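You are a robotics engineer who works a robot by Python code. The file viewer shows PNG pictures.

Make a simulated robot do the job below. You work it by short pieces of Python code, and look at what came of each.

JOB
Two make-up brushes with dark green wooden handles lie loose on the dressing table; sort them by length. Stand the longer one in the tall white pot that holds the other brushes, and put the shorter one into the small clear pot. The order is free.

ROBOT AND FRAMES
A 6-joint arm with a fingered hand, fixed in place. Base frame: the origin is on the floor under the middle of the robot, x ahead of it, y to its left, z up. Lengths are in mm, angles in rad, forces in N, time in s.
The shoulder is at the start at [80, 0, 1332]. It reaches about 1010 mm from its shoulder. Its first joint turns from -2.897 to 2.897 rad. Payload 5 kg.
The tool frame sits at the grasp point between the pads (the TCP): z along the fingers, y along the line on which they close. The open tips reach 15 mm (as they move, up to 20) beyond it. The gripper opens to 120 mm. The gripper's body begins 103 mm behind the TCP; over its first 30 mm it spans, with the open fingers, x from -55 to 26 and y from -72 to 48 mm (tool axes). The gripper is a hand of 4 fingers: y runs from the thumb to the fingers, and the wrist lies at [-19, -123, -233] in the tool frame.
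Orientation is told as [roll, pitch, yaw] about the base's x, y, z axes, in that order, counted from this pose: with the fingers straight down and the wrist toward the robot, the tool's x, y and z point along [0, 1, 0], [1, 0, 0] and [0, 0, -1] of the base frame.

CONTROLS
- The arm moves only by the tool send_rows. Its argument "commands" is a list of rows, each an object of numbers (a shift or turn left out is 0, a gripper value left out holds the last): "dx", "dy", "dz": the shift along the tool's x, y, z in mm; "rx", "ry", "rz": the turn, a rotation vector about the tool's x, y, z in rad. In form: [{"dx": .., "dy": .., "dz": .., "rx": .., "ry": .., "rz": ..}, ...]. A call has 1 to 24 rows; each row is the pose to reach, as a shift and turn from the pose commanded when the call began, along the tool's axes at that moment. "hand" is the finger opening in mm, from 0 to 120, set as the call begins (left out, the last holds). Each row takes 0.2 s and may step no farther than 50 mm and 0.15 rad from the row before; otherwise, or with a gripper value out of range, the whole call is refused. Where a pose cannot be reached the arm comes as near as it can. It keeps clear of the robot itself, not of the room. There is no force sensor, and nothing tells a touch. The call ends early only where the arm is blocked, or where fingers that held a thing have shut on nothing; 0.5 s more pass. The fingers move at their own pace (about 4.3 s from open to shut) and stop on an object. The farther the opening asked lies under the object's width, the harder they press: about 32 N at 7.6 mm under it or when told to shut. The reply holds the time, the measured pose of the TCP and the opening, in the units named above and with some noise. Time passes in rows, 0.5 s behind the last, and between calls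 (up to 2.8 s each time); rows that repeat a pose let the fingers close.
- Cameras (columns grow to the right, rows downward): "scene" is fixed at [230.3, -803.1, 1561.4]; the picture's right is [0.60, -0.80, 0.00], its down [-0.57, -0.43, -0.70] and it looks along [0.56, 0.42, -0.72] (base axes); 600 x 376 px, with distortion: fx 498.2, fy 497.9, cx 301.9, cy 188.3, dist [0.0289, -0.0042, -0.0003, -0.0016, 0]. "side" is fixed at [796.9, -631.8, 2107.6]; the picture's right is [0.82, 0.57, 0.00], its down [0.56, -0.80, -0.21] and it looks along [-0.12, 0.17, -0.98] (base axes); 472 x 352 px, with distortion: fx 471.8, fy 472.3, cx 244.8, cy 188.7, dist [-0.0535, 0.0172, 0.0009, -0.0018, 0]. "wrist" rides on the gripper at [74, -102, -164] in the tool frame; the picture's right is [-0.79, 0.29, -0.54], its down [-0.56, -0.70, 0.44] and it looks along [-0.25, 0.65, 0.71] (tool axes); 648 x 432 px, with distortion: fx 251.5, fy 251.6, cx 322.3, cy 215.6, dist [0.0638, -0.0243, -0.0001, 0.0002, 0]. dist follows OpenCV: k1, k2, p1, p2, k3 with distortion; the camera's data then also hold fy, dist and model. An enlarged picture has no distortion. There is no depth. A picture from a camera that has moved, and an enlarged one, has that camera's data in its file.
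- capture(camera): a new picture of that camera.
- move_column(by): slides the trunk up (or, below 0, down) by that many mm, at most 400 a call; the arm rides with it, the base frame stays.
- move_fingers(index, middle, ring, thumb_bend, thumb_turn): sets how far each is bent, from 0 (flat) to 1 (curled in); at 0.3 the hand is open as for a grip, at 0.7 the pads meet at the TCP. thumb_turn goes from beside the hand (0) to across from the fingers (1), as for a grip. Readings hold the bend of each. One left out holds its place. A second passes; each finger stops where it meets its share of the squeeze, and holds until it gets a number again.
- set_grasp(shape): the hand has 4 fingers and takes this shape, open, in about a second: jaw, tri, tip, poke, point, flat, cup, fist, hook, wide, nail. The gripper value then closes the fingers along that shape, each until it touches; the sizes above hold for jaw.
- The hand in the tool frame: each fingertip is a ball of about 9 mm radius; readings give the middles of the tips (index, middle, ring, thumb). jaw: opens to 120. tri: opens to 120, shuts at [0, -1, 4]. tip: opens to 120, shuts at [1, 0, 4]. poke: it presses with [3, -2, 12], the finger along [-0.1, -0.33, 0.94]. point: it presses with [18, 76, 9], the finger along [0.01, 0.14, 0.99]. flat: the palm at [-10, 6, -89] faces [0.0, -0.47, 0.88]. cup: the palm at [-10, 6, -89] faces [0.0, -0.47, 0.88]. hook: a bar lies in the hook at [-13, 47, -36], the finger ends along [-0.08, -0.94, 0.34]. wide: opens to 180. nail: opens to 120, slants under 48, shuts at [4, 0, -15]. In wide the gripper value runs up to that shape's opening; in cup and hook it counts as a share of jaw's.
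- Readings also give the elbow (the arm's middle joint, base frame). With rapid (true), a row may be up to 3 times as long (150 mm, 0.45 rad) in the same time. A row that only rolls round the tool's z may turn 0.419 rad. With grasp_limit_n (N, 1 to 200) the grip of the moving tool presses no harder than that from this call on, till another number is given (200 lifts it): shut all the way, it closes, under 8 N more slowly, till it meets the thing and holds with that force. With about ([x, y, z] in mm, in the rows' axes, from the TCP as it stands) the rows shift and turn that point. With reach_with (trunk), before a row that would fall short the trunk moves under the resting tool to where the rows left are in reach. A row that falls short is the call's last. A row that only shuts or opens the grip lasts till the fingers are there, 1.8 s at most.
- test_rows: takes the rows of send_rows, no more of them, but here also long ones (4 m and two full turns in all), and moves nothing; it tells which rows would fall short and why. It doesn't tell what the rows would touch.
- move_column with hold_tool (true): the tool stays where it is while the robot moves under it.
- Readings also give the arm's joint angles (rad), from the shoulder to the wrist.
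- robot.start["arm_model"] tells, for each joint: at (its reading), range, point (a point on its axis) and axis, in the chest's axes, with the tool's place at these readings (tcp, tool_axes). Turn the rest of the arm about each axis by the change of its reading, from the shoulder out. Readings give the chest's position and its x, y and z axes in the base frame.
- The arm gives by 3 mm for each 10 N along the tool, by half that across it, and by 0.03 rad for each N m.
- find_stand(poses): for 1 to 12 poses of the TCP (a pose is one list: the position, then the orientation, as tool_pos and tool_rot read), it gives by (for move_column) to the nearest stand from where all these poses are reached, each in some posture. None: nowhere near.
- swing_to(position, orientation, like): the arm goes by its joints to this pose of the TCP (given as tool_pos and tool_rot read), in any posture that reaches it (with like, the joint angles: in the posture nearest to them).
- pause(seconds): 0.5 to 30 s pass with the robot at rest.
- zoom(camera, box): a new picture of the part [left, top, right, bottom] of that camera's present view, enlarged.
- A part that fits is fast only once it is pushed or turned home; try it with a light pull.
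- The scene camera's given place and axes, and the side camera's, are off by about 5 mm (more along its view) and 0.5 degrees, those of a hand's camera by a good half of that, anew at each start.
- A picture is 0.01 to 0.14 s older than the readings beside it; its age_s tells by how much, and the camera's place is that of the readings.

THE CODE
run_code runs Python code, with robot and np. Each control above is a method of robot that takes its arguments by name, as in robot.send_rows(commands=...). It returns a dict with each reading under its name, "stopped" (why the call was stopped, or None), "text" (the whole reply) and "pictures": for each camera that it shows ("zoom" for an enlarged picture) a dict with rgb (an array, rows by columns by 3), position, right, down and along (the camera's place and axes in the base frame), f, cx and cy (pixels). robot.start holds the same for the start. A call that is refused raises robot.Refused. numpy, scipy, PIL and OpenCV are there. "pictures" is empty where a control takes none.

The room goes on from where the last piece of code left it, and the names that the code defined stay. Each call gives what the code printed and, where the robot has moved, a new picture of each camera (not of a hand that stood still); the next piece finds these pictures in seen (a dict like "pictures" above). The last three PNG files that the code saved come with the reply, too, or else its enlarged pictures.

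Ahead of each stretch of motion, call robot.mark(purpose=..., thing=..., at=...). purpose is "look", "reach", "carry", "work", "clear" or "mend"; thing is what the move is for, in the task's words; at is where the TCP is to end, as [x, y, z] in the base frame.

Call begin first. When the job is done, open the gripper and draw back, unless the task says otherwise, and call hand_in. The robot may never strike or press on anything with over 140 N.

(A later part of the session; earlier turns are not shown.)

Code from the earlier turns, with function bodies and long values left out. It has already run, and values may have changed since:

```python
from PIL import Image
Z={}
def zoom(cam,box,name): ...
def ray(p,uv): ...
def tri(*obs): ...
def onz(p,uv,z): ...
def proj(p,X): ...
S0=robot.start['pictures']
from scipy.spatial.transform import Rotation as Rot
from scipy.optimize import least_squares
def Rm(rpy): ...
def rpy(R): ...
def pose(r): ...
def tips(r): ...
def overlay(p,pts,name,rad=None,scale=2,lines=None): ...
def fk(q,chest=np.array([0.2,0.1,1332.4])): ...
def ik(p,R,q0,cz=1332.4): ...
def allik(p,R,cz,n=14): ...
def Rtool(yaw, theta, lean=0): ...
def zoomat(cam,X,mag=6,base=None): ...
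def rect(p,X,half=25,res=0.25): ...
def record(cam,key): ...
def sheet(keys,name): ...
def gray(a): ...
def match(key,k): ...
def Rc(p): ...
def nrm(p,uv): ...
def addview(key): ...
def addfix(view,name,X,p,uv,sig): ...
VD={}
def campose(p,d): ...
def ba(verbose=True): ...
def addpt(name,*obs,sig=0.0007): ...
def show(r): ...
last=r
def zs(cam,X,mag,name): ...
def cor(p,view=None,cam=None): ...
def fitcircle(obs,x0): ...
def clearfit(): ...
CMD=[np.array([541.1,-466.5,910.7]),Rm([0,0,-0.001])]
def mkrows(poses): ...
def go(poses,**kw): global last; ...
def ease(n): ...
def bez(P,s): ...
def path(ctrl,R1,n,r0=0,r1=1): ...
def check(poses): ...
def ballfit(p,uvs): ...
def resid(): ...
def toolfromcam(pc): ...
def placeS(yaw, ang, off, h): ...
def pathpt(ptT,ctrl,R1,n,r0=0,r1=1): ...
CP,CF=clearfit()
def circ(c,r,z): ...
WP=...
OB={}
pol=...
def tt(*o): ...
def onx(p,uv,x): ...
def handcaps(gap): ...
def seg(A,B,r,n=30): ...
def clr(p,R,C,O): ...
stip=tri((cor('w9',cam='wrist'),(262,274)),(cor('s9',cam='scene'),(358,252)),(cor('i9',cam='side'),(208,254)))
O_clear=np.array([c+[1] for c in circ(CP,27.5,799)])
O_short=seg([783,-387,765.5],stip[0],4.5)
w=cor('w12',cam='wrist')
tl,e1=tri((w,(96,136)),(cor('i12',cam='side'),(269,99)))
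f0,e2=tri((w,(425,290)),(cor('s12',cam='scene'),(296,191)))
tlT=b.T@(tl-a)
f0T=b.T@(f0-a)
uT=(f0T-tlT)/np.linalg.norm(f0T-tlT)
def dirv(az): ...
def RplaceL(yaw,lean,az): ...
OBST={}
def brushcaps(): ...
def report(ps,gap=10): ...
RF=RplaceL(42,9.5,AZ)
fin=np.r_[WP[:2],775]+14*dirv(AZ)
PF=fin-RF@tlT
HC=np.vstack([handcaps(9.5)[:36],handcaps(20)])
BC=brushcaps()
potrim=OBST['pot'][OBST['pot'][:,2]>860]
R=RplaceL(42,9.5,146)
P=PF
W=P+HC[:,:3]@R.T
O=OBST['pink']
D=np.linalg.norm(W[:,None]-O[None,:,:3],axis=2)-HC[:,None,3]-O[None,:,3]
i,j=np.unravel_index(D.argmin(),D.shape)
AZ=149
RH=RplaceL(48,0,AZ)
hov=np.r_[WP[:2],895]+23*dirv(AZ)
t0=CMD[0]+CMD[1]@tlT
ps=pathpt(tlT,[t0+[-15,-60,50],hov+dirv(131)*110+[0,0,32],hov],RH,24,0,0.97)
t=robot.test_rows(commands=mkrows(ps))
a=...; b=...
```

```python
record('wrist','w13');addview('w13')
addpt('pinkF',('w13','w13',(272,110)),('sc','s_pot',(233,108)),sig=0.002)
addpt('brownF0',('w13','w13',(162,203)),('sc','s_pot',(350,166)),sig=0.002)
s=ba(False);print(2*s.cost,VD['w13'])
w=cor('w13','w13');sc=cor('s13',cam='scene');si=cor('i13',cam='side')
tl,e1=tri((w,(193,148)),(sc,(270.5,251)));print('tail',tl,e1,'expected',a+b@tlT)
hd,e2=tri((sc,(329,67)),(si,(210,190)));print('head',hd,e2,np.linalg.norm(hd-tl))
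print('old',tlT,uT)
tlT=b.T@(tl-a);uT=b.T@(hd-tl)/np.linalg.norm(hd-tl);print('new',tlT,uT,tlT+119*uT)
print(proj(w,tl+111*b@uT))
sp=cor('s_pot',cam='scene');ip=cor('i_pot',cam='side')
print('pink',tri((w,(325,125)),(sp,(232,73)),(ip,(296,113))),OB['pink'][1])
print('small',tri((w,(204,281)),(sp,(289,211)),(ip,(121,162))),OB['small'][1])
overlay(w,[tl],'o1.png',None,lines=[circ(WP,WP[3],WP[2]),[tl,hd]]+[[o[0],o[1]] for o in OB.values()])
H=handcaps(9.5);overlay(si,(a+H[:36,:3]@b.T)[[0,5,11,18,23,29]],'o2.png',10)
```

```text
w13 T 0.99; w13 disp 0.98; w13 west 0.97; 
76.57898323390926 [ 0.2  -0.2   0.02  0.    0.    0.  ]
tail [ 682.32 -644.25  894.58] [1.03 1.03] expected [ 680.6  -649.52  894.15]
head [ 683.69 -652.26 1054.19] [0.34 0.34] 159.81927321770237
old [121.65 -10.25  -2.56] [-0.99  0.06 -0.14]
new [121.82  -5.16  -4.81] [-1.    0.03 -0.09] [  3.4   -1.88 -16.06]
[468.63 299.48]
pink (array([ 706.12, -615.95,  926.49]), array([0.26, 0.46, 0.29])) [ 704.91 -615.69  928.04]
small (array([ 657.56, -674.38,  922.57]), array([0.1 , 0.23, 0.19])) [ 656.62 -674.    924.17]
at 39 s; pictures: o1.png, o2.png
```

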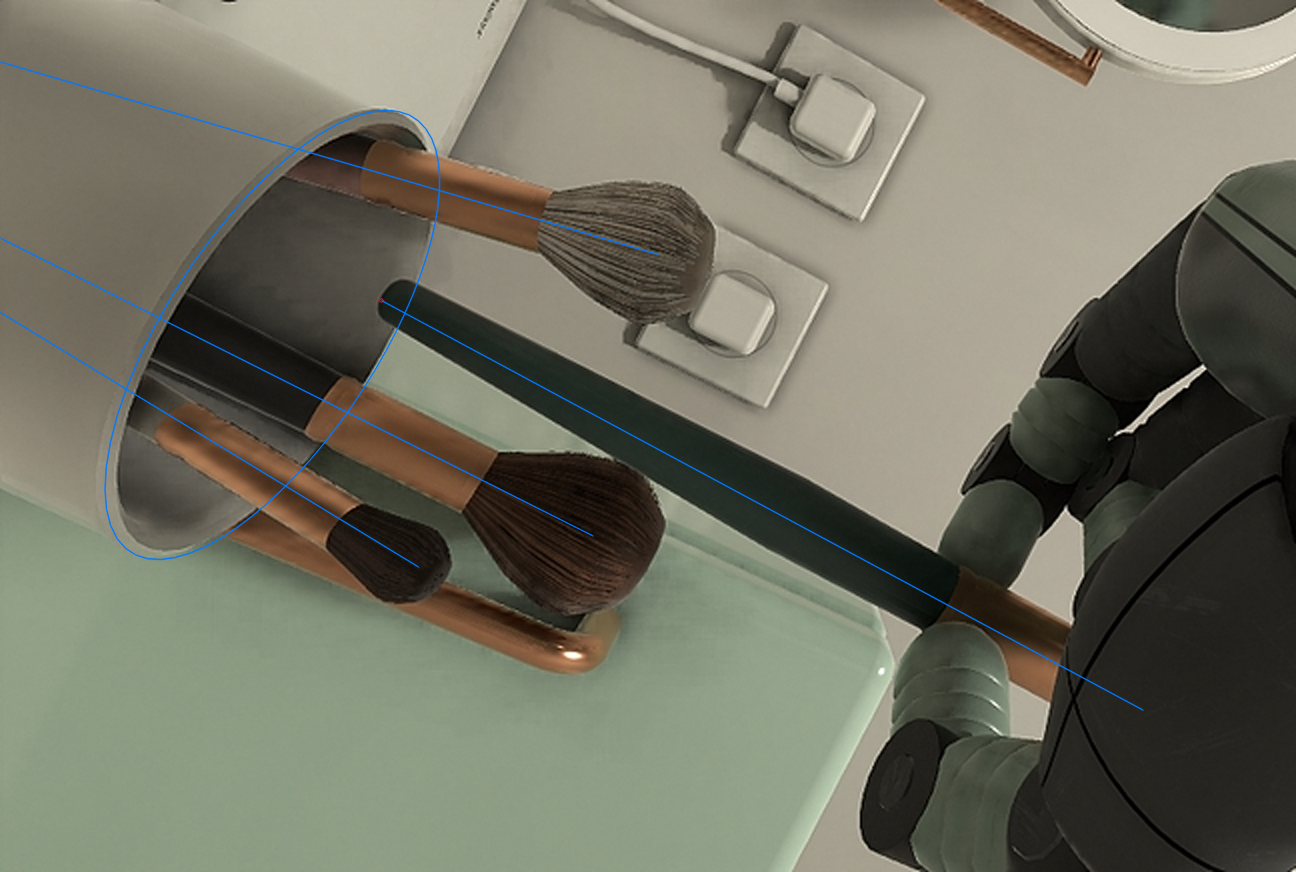

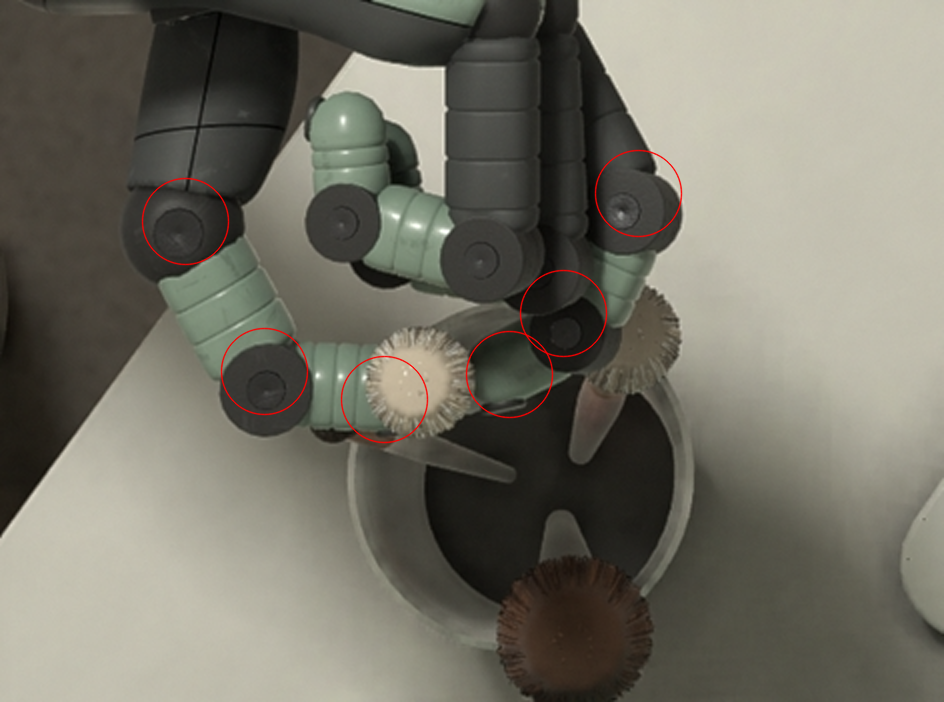

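```python
def onx(p,uv,x):
    o,d=ray(p,np.array(uv,float));o=b.T@(o-a);d=b.T@d;return (o+d*(x-o[0])/d[0]).round(1)
def tt(*o):
    X,e=tri(*o);return (b.T@(X-a)).round(1),e.round(1)
print('thumb IP top',tt((sc,(329,166)),(si,(133,195))))
print('thumb MCP top',tt((sc,(265,186)),(si,(89,116))))
print('thumb IP bottom',[onx(w,(449,390),x) for x in (11,13,15)])
print('idx DIP top',[onx(si,(282.5,166.5),x) for x in (-3,-6)],'bottom',[onx(w,(491,228),x) for x in (13,15,17)])
print('idx PIP top',onx(si,(311,105),-1),'bottom',[onx(w,(531,169),x) for x in (17,20,23)])
print('idx nail',onx(si,(250,205),4),'thumb nail',onx(si,(166,220),3),onx(si,(188,218),3))
print('idx front edge',onx(si,(295,184),12),onx(si,(307,170),14))
WP,e=fitcircle([(sp,[(197,180),(280,111),(388,198),(305,269),(220,231),(360,250)]),(ip,[(128,195),(233,91),(338,196),(160,271),(159,122),(205,298)]),(w,[(48,240),(75,276),(192,54),(100,121)])],[698,-659,877,45]);print('rim',WP,e)
```

```text
thumb IP top (array([ -9.8, -39.7, -24.2]), array([0.1, 0.1]))
thumb MCP top (array([-14.9, -51.1, -63.5]), array([0.8, 0.8]))
thumb IP bottom [array([ 11. , -40.7, -23.6]), array([ 13. , -42.6, -27.9]), array([ 15. , -44.4, -32.2])]
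idx DIP top [array([ -3. ,  29.6, -20.8]), array([ -6. ,  29.9, -20.9])] bottom [array([ 13. ,  34.1, -16.3]), array([ 15. ,  29.8, -21. ]), array([ 17. ,  25.6, -25.6])]
idx PIP top [ -1.   48.6 -45.2] bottom [array([ 17. ,  47.9, -44. ]), array([ 20. ,  40.4, -50.1]), array([ 23. ,  32.9, -56.2])]
idx nail [ 4.  10.  -6.4] thumb nail [  3.  -29.5  -8.6] [  3.  -19.3  -7.2]
idx front edge [ 12.   31.8 -10.5] [ 14.   38.5 -15.4]
rim [ 700.49 -659.39  878.16   44.99] 0.8116826118679654
at 39 s; pictures: none, as the robot has not moved
```

```python
from scipy.optimize import minimize
def hand2(op=0):
    C=[]
    th=[(3.4,-17-op,-16.7),(0.8,-40.2-op,-24),(-2,-51-op/2,-63.5)];ix=[(4.3,12.3+op,-14.8),(5.5,29.8+op*.8,-21),(8,48.5+op*.7,-44.5)]
    for ch,rr in [(th,[10,10.8,13.5]),(ix,[9,9.5,10.5]),([(-12,-3,-47),(-13,29,-36)],[10,11]),([(-32,-8,-55),(-37,23,-44)],[10,11])]:
        for i in range(len(ch)-1):
            for t in np.linspace(0,1,6): C.append(np.r_[np.array(ch[i])*(1-t)+np.array(ch[i+1])*t,rr[i]*(1-t)+rr[i+1]*t])
    for c,rad,hw in [(th[1],10.8,11),(ix[1],9.5,9.7)]:
        for x in (-hw,-hw/2,hw/2,hw):
            for t in np.linspace(0,2*np.pi,16,endpoint=False): C.append([c[0]+x,c[1]+rad*np.cos(t),c[2]+rad*np.sin(t),0])
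    C+= [[4,10+op,-6.4,1],[3,-19-op,-6.5,1],[3,-28-op,-8,1]]
    return np.array(C,float)
OB['pink']=(onz(ip,(268,186),768),np.array([706.1,-615.95,926.5]),6,14);OB['small']=(onz(ip,(227,197),768),np.array([657.6,-674.4,922.6]),4.2,7)
OB['brown']=(onz(ip,(257,224),768),tri((sp,(394,81)),(ip,(266,291)))[0],8,19.5)
for n,(t,h,rs,rh) in OB.items():
    u=(h-t)/np.linalg.norm(h-t);s_=seg(t,h,rs,50);s_[:,3]=np.minimum(rs,np.linspace(0.55*rs,1.4*rs,50))
    OBST[n]=np.vstack([s_,np.r_[h,rh],np.r_[h-u*rh*0.7,rh*0.8],np.r_[h+u*rh*0.25,rh*0.9]])
def potclr(p,R,C):
    W=p+C[:,:3]@R.T;r=np.linalg.norm(W[:,:2]-WP[:2],axis=1);A=np.array([37.1,765]);B=np.array([43.5,WP[2]-0.5])
    Q=np.c_[r,W[:,2]];t=np.clip((Q-A)@(B-A)/((B-A)@(B-A)),0,1)
    return (np.linalg.norm(Q-A-t[:,None]*(B-A),axis=1)-1.5-C[:,3]).min()
H0=hand2();H1=hand2(3.5);BC=brushcaps()
def pose_from(x,z):
    # x: tail radial, tail tangential, lean radial deg, lean tangential deg, yaw
    er,et=dirv(145),dirv(235);l=x[2]*er+x[3]*et
    R=RplaceL(x[4],np.linalg.norm(l)+1e-6,np.degrees(np.arctan2(l[1],l[0])))
    return np.r_[WP[:2],z]+x[0]*er+x[1]*et-R@tlT,R
def allc(P,R,H): return np.array([clr(P,R,H,OBST['pink']),clr(P,R,H,OBST['small']),potclr(P,R,H),potclr(P,R,BC)]+[clr(P,R,BC,OBST[n]) for n in OB])
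qq=np.array([1.03,0.9,0,0.9,1.45,-0.95,-2.85])
for z in [850,830,818,808,795,785,777]:
    H=H1 if z<780 else H0
    def cost(x):
        P,R=pose_from(x,z);c=allc(P,R,H)+[0,0,1.5,2.5 if z>780 else 3.5,0,0,0]
        q,e=ik(P,R,qq,1108)
        return np.log(np.exp(-c).sum())+e+200*max(0,-2.9-q[6])+0.002*(x[4]-47)**2
    s=minimize(cost,[12,1,11,0,46],method='Nelder-Mead',options=dict(maxfev=260,initial_simplex=np.array([12,1,11,0,46.])+np.vstack([np.zeros(5),np.diag([3,3,2,2,3.])])))
    P,R=pose_from(s.x,z);print(z,s.x.round(1),allc(P,R,H).round(1),ik(P,R,qq,1108)[0])
```

```text
850 [ 3.   1.9  1.8  8.  51.9] [22.3 26.4 74.6 29.  17.8 17.9 17.4] [ 1.06  1.17  0.    0.5   1.56 -1.05 -2.87]
830 [ 9.9  0.  17.5  8.7 34.8] [11.2 11.7 50.9  8.3 11.4 21.4 11.2] [ 1.    0.77  0.    1.09  1.66 -0.67 -2.9 ]
818 [16.3  3.2 13.1  5.7 42.6] [ 5.8  5.9 42.8  3.  14.  26.   8.3] [ 1.04  0.84  0.    0.99  1.6  -0.85 -2.9 ]
808 [16.8 -5.2 12.9  8.4 41.9] [ 4.5  4.6 31.5  1.   5.9 25.2 14.8] [ 1.03  0.82  0.    0.98  1.64 -0.83 -2.9 ]
795 [17.8 -5.3 10.2  8.  44.1] [ 4.2  3.9 19.3  0.9  6.1 24.3 13.4] [ 1.04  0.86  0.    0.91  1.62 -0.88 -2.9 ]
785 [17.   1.7  9.8  4.1 42.2] [ 3.4  3.6 11.1  0.4 10.3 21.5  7.5] [ 1.03  0.83  0.    0.95  1.55 -0.84 -2.9 ]
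777 [22.7  2.4  6.6  0.5 47.2] [ 4.   4.6  5.1 -0.  14.7 26.  11.5] [ 1.04  0.88  0.    0.89  1.48 -0.94 -2.9 ]
at 39 s; pictures: none, as the robot has not moved
```

```python
from scipy.interpolate import PchipInterpolator
OFF=CMD[0]-(a+np.array(last['tool_pos']))/2;print(OFF)
x0=least_squares(lambda x:np.r_[pose_from(x[:5],x[5])[0]+OFF-CMD[0],200*Rot.from_matrix(pose_from(x[:5],x[5])[1]@CMD[1].T).as_rotvec()],[23,0,-1,1,48,895]).x;print(x0)
KZ=[777,795,808,820,835,x0[5]]
KX=[(18.5,2,8.5,3.0,44.5),(17.5,2,10.6,3.6,43.8),(16.7,2,12.3,4.2,43),(16.3,2,13.2,4.6,42.5),(16.5,1.7,12.5,4.6,42.5),x0[:5]]
sp_=PchipInterpolator(KZ,np.array(KX))
n=18;tt_=np.arange(1,n+1)/n;ss=1-(1-tt_)**3*(1+3*tt_);ss=0.6*ss+0.4*ease(n)
zz=x0[5]+(777-x0[5])*ss
real=[pose_from(sp_(z),z) for z in zz];ps=[(p+OFF,R) for p,R in real]
for z,(p,R) in zip(zz,real): print(round(z),allc(p,R,H0).round(1))
print('open',allc(*real[-1],H1).round(1),allc(*real[-1],hand2(6)).round(1))
check(ps);print(robot.test_rows(commands=mkrows(ps))['text'])
```

```text
[0.06 1.55 1.41]
[ 24.84  -2.09  -2.39   2.13  47.9  894.04]
892 [ 59.5  69.8 121.1  18.4  18.7  41.5  24.8]
888 [ 55.6  65.2 116.6  16.9  19.2  41.8  23.7]
882 [ 49.6  58.3 109.8  16.1  19.8  41.9  22. ]
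873 [ 42.   49.8 100.9  16.6  18.8  38.8  19.9]
864 [33.3 40.3 90.5 16.  17.6 35.6 17.6]
854 [24.2 30.9 79.4 14.1 16.4 32.8 15.3]
843 [15.5 22.4 68.2 11.3 15.4 30.3 13.2]
833 [ 8.4 14.7 57.4  8.  14.3 28.3 11.5]
822 [ 4.2  9.3 47.2  4.8 13.3 26.6 10. ]
813 [ 3.   5.4 37.9  2.5 12.4 25.3  8.9]
804 [ 3.1  4.2 29.7  1.  11.8 24.4  8.3]
797 [ 2.8  5.7 22.6  0.5 11.5 23.7  8. ]
790 [ 3.1  4.9 16.5  0.3 11.4 23.1  7.9]
785 [ 3.   4.4 11.6  0.2 11.2 22.6  8. ]
781 [ 3.5  3.9  8.   0.2 11.2 22.3  8.1]
779 [ 4.4  3.7  5.6  0.1 11.3 22.   8.3]
777 [ 4.6  3.5  4.3  0.2 11.3 21.8  8.3]
777 [ 4.6  3.5  3.9  0.2 11.3 21.8  8.3]
open [ 3.1  2.5  4.   0.2 11.3 21.8  8.3] [ 2.5  2.8  4.3  0.2 11.3 21.8  8.3]
[ 695. -658. 1014.] step 2 0.01 [ 1.03  1.06  0.    0.95  1.2  -1.04 -2.44] 0.0 el [ 274. -320.  944.] wr [ 442. -597. 1056.] cam [ 502. -614.  956.]
[ 692. -657. 1010.] step 5 0.03 [ 1.03  1.03  0.    0.98  1.22 -1.02 -2.46] 0.0 el [ 271. -316.  933.] wr [ 438. -593. 1044.] cam [ 501. -612.  946.]
[ 688. -657. 1004.] step 7 0.05 [ 1.03  0.99  0.    1.02  1.26 -0.98 -2.5 ] 0.0 el [ 267. -310.  918.] wr [ 434. -587. 1027.] cam [ 500. -610.  932.]
[ 684. -656.  996.] step 9 0.05 [ 1.03  0.95  0.    1.05  1.3  -0.94 -2.55] 0.0 el [ 262. -303.  902.] wr [ 430. -582. 1007.] cam [ 500. -607.  915.]
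[ 679. -655.  987.] step 10 0.05 [ 1.03  0.91  0.    1.06  1.36 -0.9  -2.62] 0.0 el [ 258. -295.  888.] wr [ 427. -576.  986.] cam [ 500. -605.  897.]
[ 675. -654.  977.] step 11 0.04 [ 1.03  0.88  0.    1.07  1.42 -0.87 -2.69] 0.0 el [ 254. -289.  877.] wr [ 424. -572.  965.] cam [ 500. -603.  879.]
[ 673. -654.  966.] step 11 0.03 [ 1.03  0.85  0.    1.06  1.48 -0.85 -2.76] 0.0 el [ 251. -284.  869.] wr [ 423. -570.  946.] cam [ 500. -602.  863.]
[ 671. -653.  955.] step 11 0.02 [ 1.03  0.84  0.    1.04  1.53 -0.84 -2.82] 0.0 el [ 249. -281.  864.] wr [ 422. -569.  931.] cam [ 500. -602.  850.]
[ 670. -653.  945.] step 10 0.01 [ 1.03  0.83  0.    1.03  1.57 -0.84 -2.87] 0.0 el [ 247. -279.  861.] wr [ 421. -569.  919.] cam [ 500. -602.  838.]
[ 671. -653.  935.] step 9 0.01 [ 1.03  0.83  0.    1.01  1.58 -0.85 -2.89] 0.0 el [ 247. -279.  861.] wr [ 421. -569.  911.] cam [ 500. -603.  830.]
[ 673. -653.  927.] step 9 0.02 [ 1.03  0.83  0.    0.98  1.57 -0.86 -2.9 ] 0.0 el [ 248. -280.  862.] wr [ 422. -571.  907.] cam [ 500. -604.  824.]
[ 675. -653.  919.] step 8 0.02 [ 1.03  0.84  0.    0.96  1.56 -0.87 -2.9 ] 0.0 el [ 249. -282.  865.] wr [ 423. -574.  905.] cam [ 499. -605.  821.]
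[ 676. -653.  913.] step 6 0.02 [ 1.03  0.84  0.    0.95  1.55 -0.88 -2.9 ] 0.0 el [ 249. -283.  866.] wr [ 424. -575.  903.] cam [ 499. -606.  817.]
[ 677. -654.  908.] step 5 0.01 [ 1.03  0.85  0.    0.93  1.54 -0.88 -2.91] 0.0 el [ 250. -284.  868.] wr [ 425. -576.  900.] cam [ 499. -606.  814.]
[ 678. -654.  904.] step 4 0.01 [ 1.03  0.85  0.    0.92  1.54 -0.88 -2.91] 0.0 el [ 250. -284.  868.] wr [ 425. -577.  899.] cam [ 499. -607.  812.]
[ 678. -654.  902.] step 3 0.01 [ 1.03  0.85  0.    0.92  1.54 -0.89 -2.91] 0.0 el [ 250. -285.  869.] wr [ 425. -577.  898.] cam [ 499. -607.  810.]
[ 679. -654.  901.] step 1 0.00 [ 1.03  0.85  0.    0.91  1.54 -0.89 -2.91] 0.0 el [ 250. -285.  869.] wr [ 426. -577.  897.] cam [ 499. -607.  809.]
[ 679. -654.  900.] step 0 0.00 [ 1.03  0.85  0.    0.91  1.54 -0.89 -2.91] 0.0 el [ 250. -285.  869.] wr [ 426. -577.  897.] cam [ 499. -607.  809.]
every row is in reach
fingertips at the last pose, as now bent (base frame): [[677.0, -635.0, 895.0], [626.0, -609.0, 907.0], [616.0, -605.0, 929.0], [655.0, -655.0, 893.0]]
at 39 s; pictures: scene, wrist, side
```

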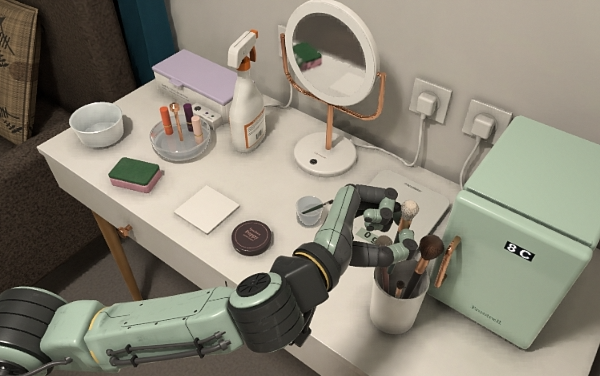

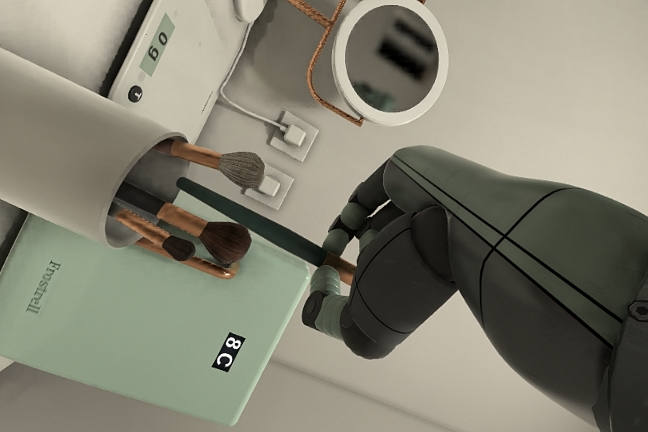

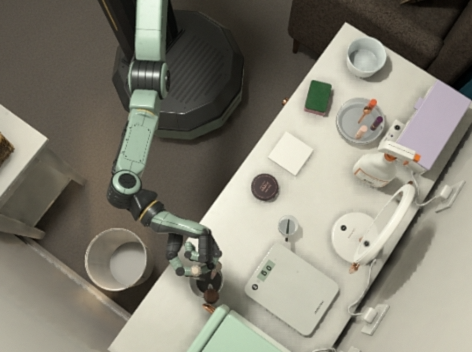

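```python
ps=[(p-0.6*s*dirv(145),R) for (p,R),s in zip(ps,ss)]
robot.mark(purpose='carry',thing='the longer make-up brush',at=ps[-1][0].tolist())
r=go(ps)
pc=robot.capture(camera='wrist')['pictures']['wrist'];a,b=toolfromcam(pc);print(a,a+b@tlT,allc(a,b,H0).round(1))
X=np.r_[WP[:2],895]+20*dirv(145)
zs('wrist',X,2.2,'w14');zs('scene',X,3.2,'s14');zs('side',X,5,'i14')
```

```text
stopped : None
time : 42.8
tool_pos : [677.8, -656.2, 899.1]
tool_rot : [-1.616, -0.103, 0.789]
finger_gap : 8.3
shape : nail
bend : [0.74, 1.0, 1.0, 0.48, 1.0]
fingertips : [[4.3, 12.3, -14.8], [-10.3, -2.7, -69.2], [-32.8, -5.8, -78.3], [3.7, -16.7, -16.9]]
joint angles : [1.033, 0.855, 0.0, 0.902, 1.545, -0.887, -2.925]
elbow : [250.8, -286.7, 868.3]
chest position : [-0.9, -0.7, 1107.9]
cmd [ 679.08 -654.37  900.19] [-1.613, -0.105, 0.79]
[ 677.1  -655.41  900.31] [ 682.78 -651.07  778.49] [ 5.5  4.2  5.6 -0.9 12.8 22.9  8.1]
at 43 s; pictures: scene, wrist, side, w14.png, s14.png, i14.png
```

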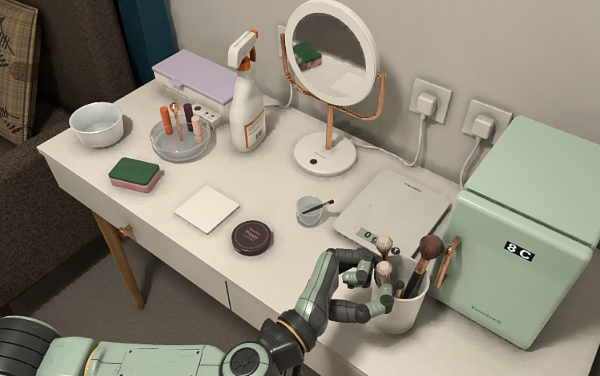

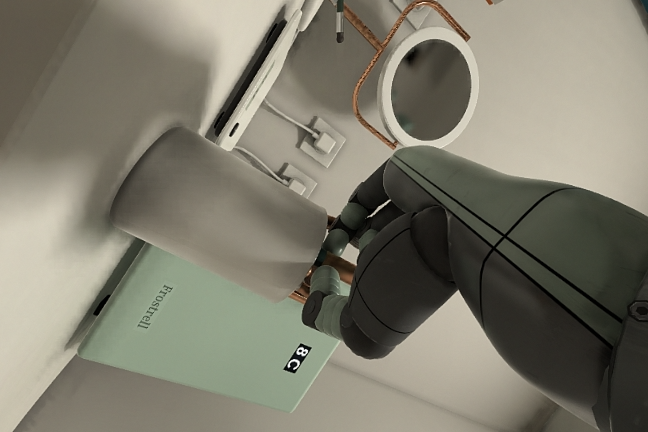

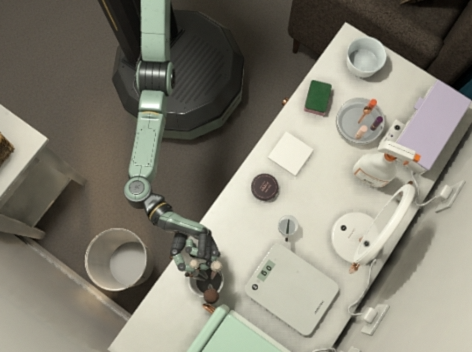

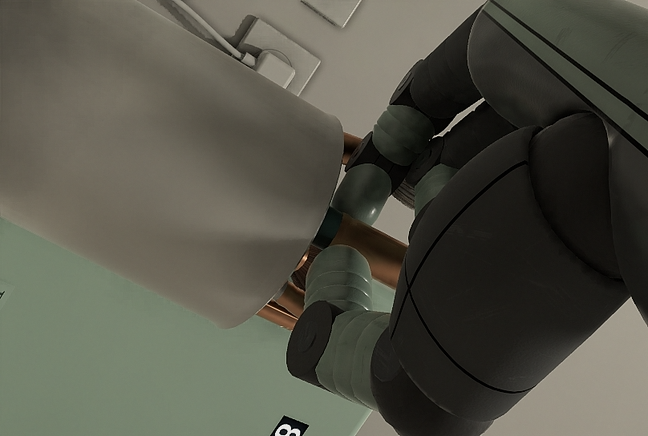

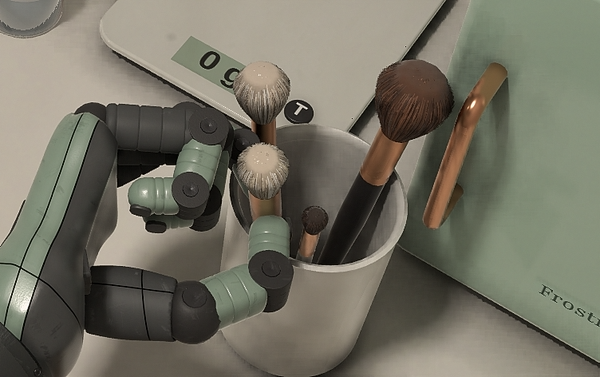

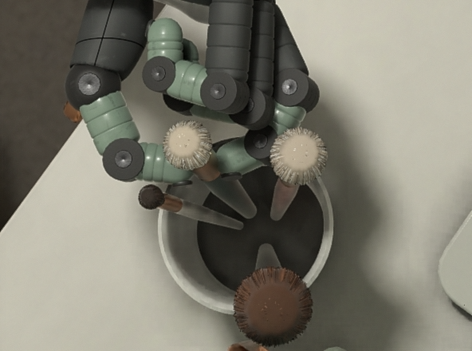

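```python
robot.mark(purpose='clear',thing='the longer make-up brush',at=CMD[0].tolist())
r=go([(CMD[0].copy(),CMD[1])],hand=22)
zs('wrist',X,2.2,'w15');zs('scene',X,3.2,'s15');zs('side',X,5,'i15')
```

```text
stopped : None
time : 44.3
tool_pos : [677.6, -656.1, 899.0]
tool_rot : [-1.616, -0.103, 0.789]
finger_gap : 23.8
shape : nail
bend : [0.72, 0.93, 0.96, 0.48, 1.0]
fingertips : [[4.2, 20.4, -15.3], [-10.7, -5.0, -56.7], [-32.1, -8.7, -65.7], [2.9, -20.4, -15.9]]
joint angles : [1.033, 0.855, 0.0, 0.904, 1.543, -0.887, -2.923]
elbow : [250.8, -286.7, 868.3]
chest position : [-1.0, -0.7, 1107.9]
cmd [ 679.08 -654.37  900.19] [-1.613, -0.105, 0.79]
at 44 s; pictures: scene, wrist, side, w15.png, s15.png, i15.png
```

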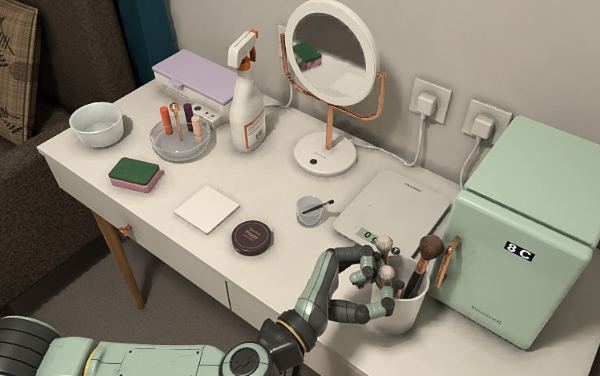

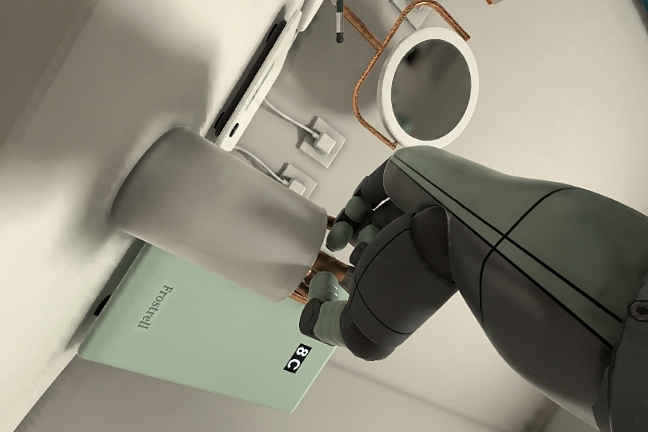

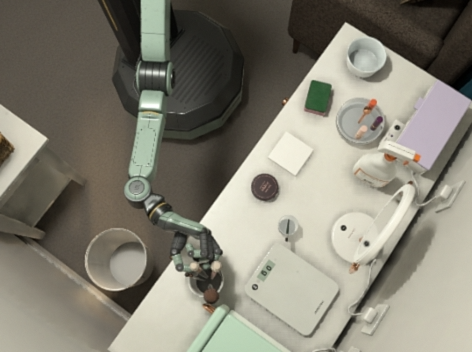

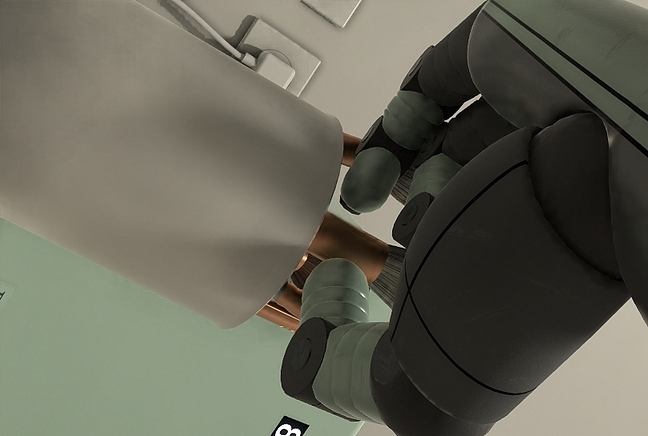

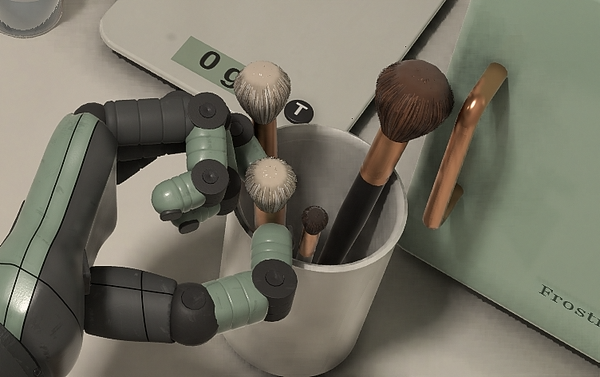

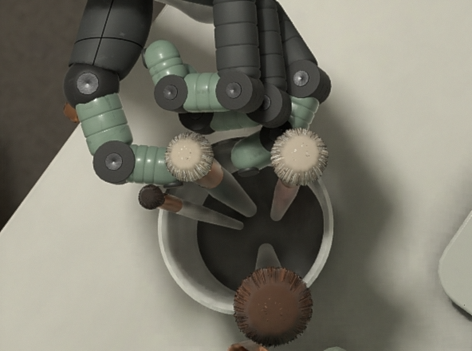

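```python
w=cor('w15',cam='wrist');sc=cor('s15',cam='scene');si=cor('i15',cam='side');a,b=toolfromcam(Z['w15'])
hd,e=tri((sc,(270,183)),(si,(189,155)));tl=onz(si,(250,211),768)
f1,e1=tri((w,(381,266)),(sc,(270,208)))
print(hd,e,pol(hd),tl,pol(tl),np.linalg.norm(hd-tl),f1,e1)
u=(hd-tl)/np.linalg.norm(hd-tl)
for f in np.array(last['fingertips'])[[0,3]]:
    c=a+b@f;q=tl+((c-tl)@u)*u;print(np.linalg.norm(c-q),b.T@(q-a),f)
print(b.T@(f1-a),b.T@(hd-a),np.degrees(np.arccos(u[2])))
```

```text
[ 660.85 -647.54  923.85] [0.37 0.37] (np.float64(41.4), np.float64(163.0)) [ 689.25 -654.74  768.  ] (np.float64(12.2), np.float64(158.0)) 158.5847147996388 [ 660.02 -648.79  907.39] [2.32 2.32]
24.084600490386496 [  3.74  -3.51 -12.42] [  4.2  20.4 -15.3]
17.231578612182464 [  2.61  -3.5  -12.55] [  2.9 -20.4 -15.9]
[ -8.66  -6.47 -16.14] [-24.88  -3.34 -15.68] 10.647126180447446
at 44 s; pictures: none, as the robot has not moved
```

```python
R=CMD[1];back=-R[:,2].copy();back[2]=0;back/=np.linalg.norm(back)
p1=CMD[0]+32*back-3*R[:,1]+[0,0,4]
p2=p1+75*back+[0,0,95];R2=Rtool(40,72)
robot.mark(purpose='clear',thing='the longer make-up brush',at=p2.tolist())
ps1=path([CMD[0]+8*back-3*R[:,1]+[0,0,1],p1],R,6)
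check(ps1+[(p2,R2)])
t=robot.test_rows(commands=mkrows(ps1+[(p2,R2)]));print(t['text'])
if t['text'].startswith('every'):
    r=go(ps1)
    r=go(path([p1+35*back+[0,0,25],p2],R2,9),hand=70)
    zs('scene',X,3.2,'s16');zs('side',X,5,'i16');zs('scene',np.r_[CP[:2],795],6,'s16c')
```

```text
[ 678. -654.  900.] step 1 0.00 [ 1.03  0.85  0.    0.91  1.54 -0.89 -2.91] 0.0 el [ 250. -284.  869.] wr [ 425. -577.  897.] cam [ 498. -607.  809.]
[ 675. -652.  901.] step 4 0.00 [ 1.03  0.84  0.    0.94  1.53 -0.89 -2.89] 0.0 el [ 248. -282.  865.] wr [ 422. -575.  897.] cam [ 495. -605.  810.]
[ 669. -647.  901.] step 7 0.00 [ 1.04  0.82  0.    0.99  1.51 -0.9  -2.86] 0.0 el [ 244. -278.  857.] wr [ 416. -571.  898.] cam [ 489. -600.  810.]
[ 662. -642.  903.] step 9 0.00 [ 1.04  0.79  0.    1.05  1.49 -0.9  -2.82] 0.0 el [ 239. -273.  848.] wr [ 409. -565.  899.] cam [ 483. -594.  811.]
[ 657. -636.  903.] step 8 0.00 [ 1.05  0.76  0.    1.09  1.47 -0.91 -2.79] 0.0 el [ 235. -268.  841.] wr [ 404. -559.  900.] cam [ 477. -589.  812.]
[ 654. -634.  904.] step 3 0.00 [ 1.05  0.75  0.    1.11  1.46 -0.91 -2.78] 0.0 el [ 233. -266.  838.] wr [ 401. -557.  900.] cam [ 475. -587.  813.]
[ 601. -581.  999.] step 121 0.38 [ 1.04  0.81  0.    1.62  0.84 -1.34 -1.9 ] 0.0 el [ 242. -278.  856.] wr [ 368. -495. 1089.] cam [ 408. -509.  979.]
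every row is in reach
fingertips at the last pose, as now bent (base frame): [[607.0, -556.0, 999.0], [565.0, -546.0, 1026.0], [561.0, -546.0, 1050.0], [575.0, -583.0, 1000.0]]
stopped : None
time : 46.0
tool_pos : [655.2, -634.9, 901.3]
tool_rot : [-1.614, -0.103, 0.789]
finger_gap : 23.5
shape : nail
bend : [0.72, 0.93, 0.95, 0.48, 1.0]
fingertips : [[4.2, 20.4, -15.3], [-11.1, -4.2, -56.1], [-32.1, -8.7, -65.7], [2.9, -20.4, -15.9]]
joint angles : [1.047, 0.754, 0.0, 1.108, 1.464, -0.908, -2.791]
elbow : [234.6, -264.7, 841.0]
chest position : [-0.9, -0.8, 1107.9]
cmd [ 654.35 -633.87  903.87] [-1.613, -0.105, 0.79]
stopped : None
time : 48.1
tool_pos : [601.6, -580.9, 998.8]
tool_rot : [-1.26, -0.003, 0.7]
finger_gap : 70.4
shape : nail
bend : [0.47, 0.93, 0.95, 0.48, 1.0]
fingertips : [[-0.2, 42.6, 2.7], [-11.1, -4.2, -56.1], [-32.1, -8.7, -65.7], [-0.6, -45.1, 2.4]]
joint angles : [1.044, 0.812, 0.0, 1.623, 0.84, -1.337, -1.897]
elbow : [242.4, -278.3, 855.5]
chest position : [-1.0, -0.6, 1107.9]
cmd [ 601.31 -580.85  998.87] [-1.257, 0.0, 0.698]
at 48 s; pictures: scene, wrist, side, s16.png, i16.png, s16c.png
```

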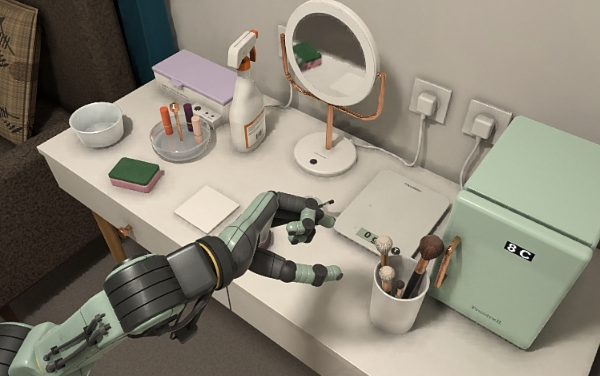

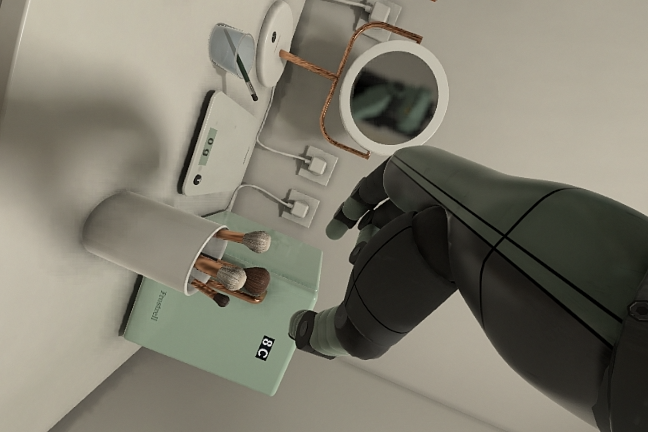

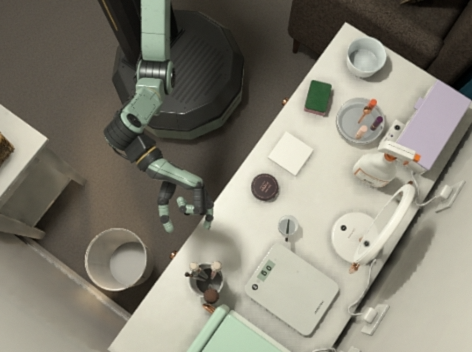

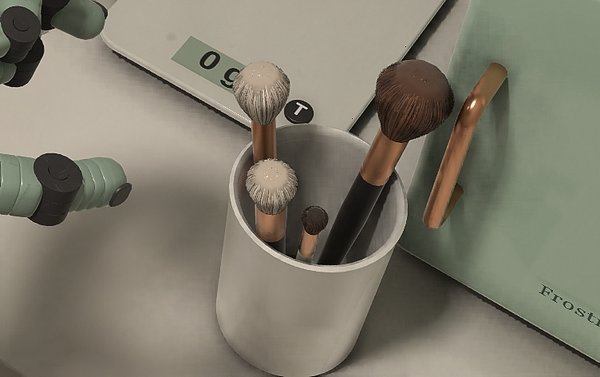

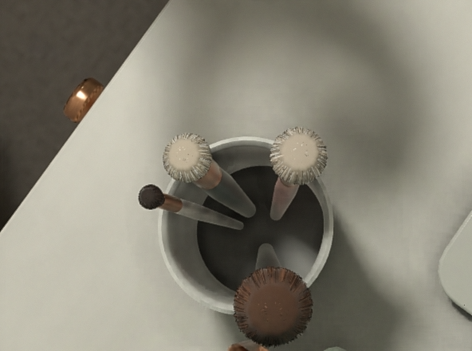

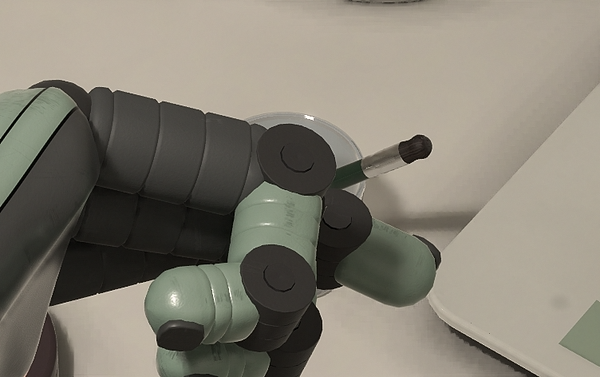

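```python
p=zs('wrist',np.r_[CP[:2],795],4,'w17c')
overlay(cor(p,cam='wrist'),[stip[0]],'w17c.png',None,scale=1,lines=[circ(CP,CP[3],CP[2])])
zs('side',X,5,'i17')
now=robot.capture(camera='side')['pictures']['side']['rgb'];old=S0['side']['rgb']
d=np.abs(now.astype(float)*old.mean()/now.mean()-old).max(2)
Image.fromarray(np.hstack([old,now,np.repeat(np.clip(d*3,0,255).astype(np.uint8)[...,None],3,2)])).save('diff.png')
print(proj(cor('s16c',cam='scene'),stip[0]))
```

```text
[424.16 142.38]
at 48 s; pictures: w17c.png, i17.png, diff.png
```

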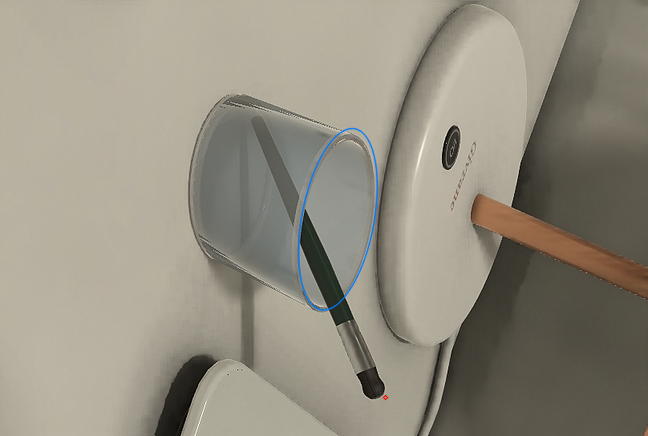

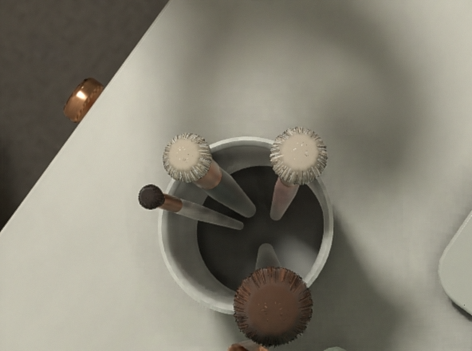

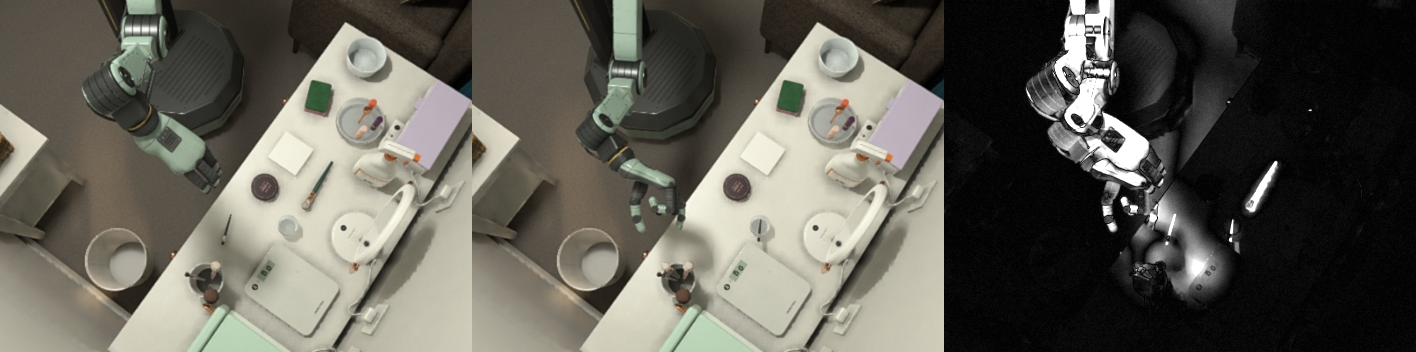

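Request:
hand_in()

```text
Handed in.
```

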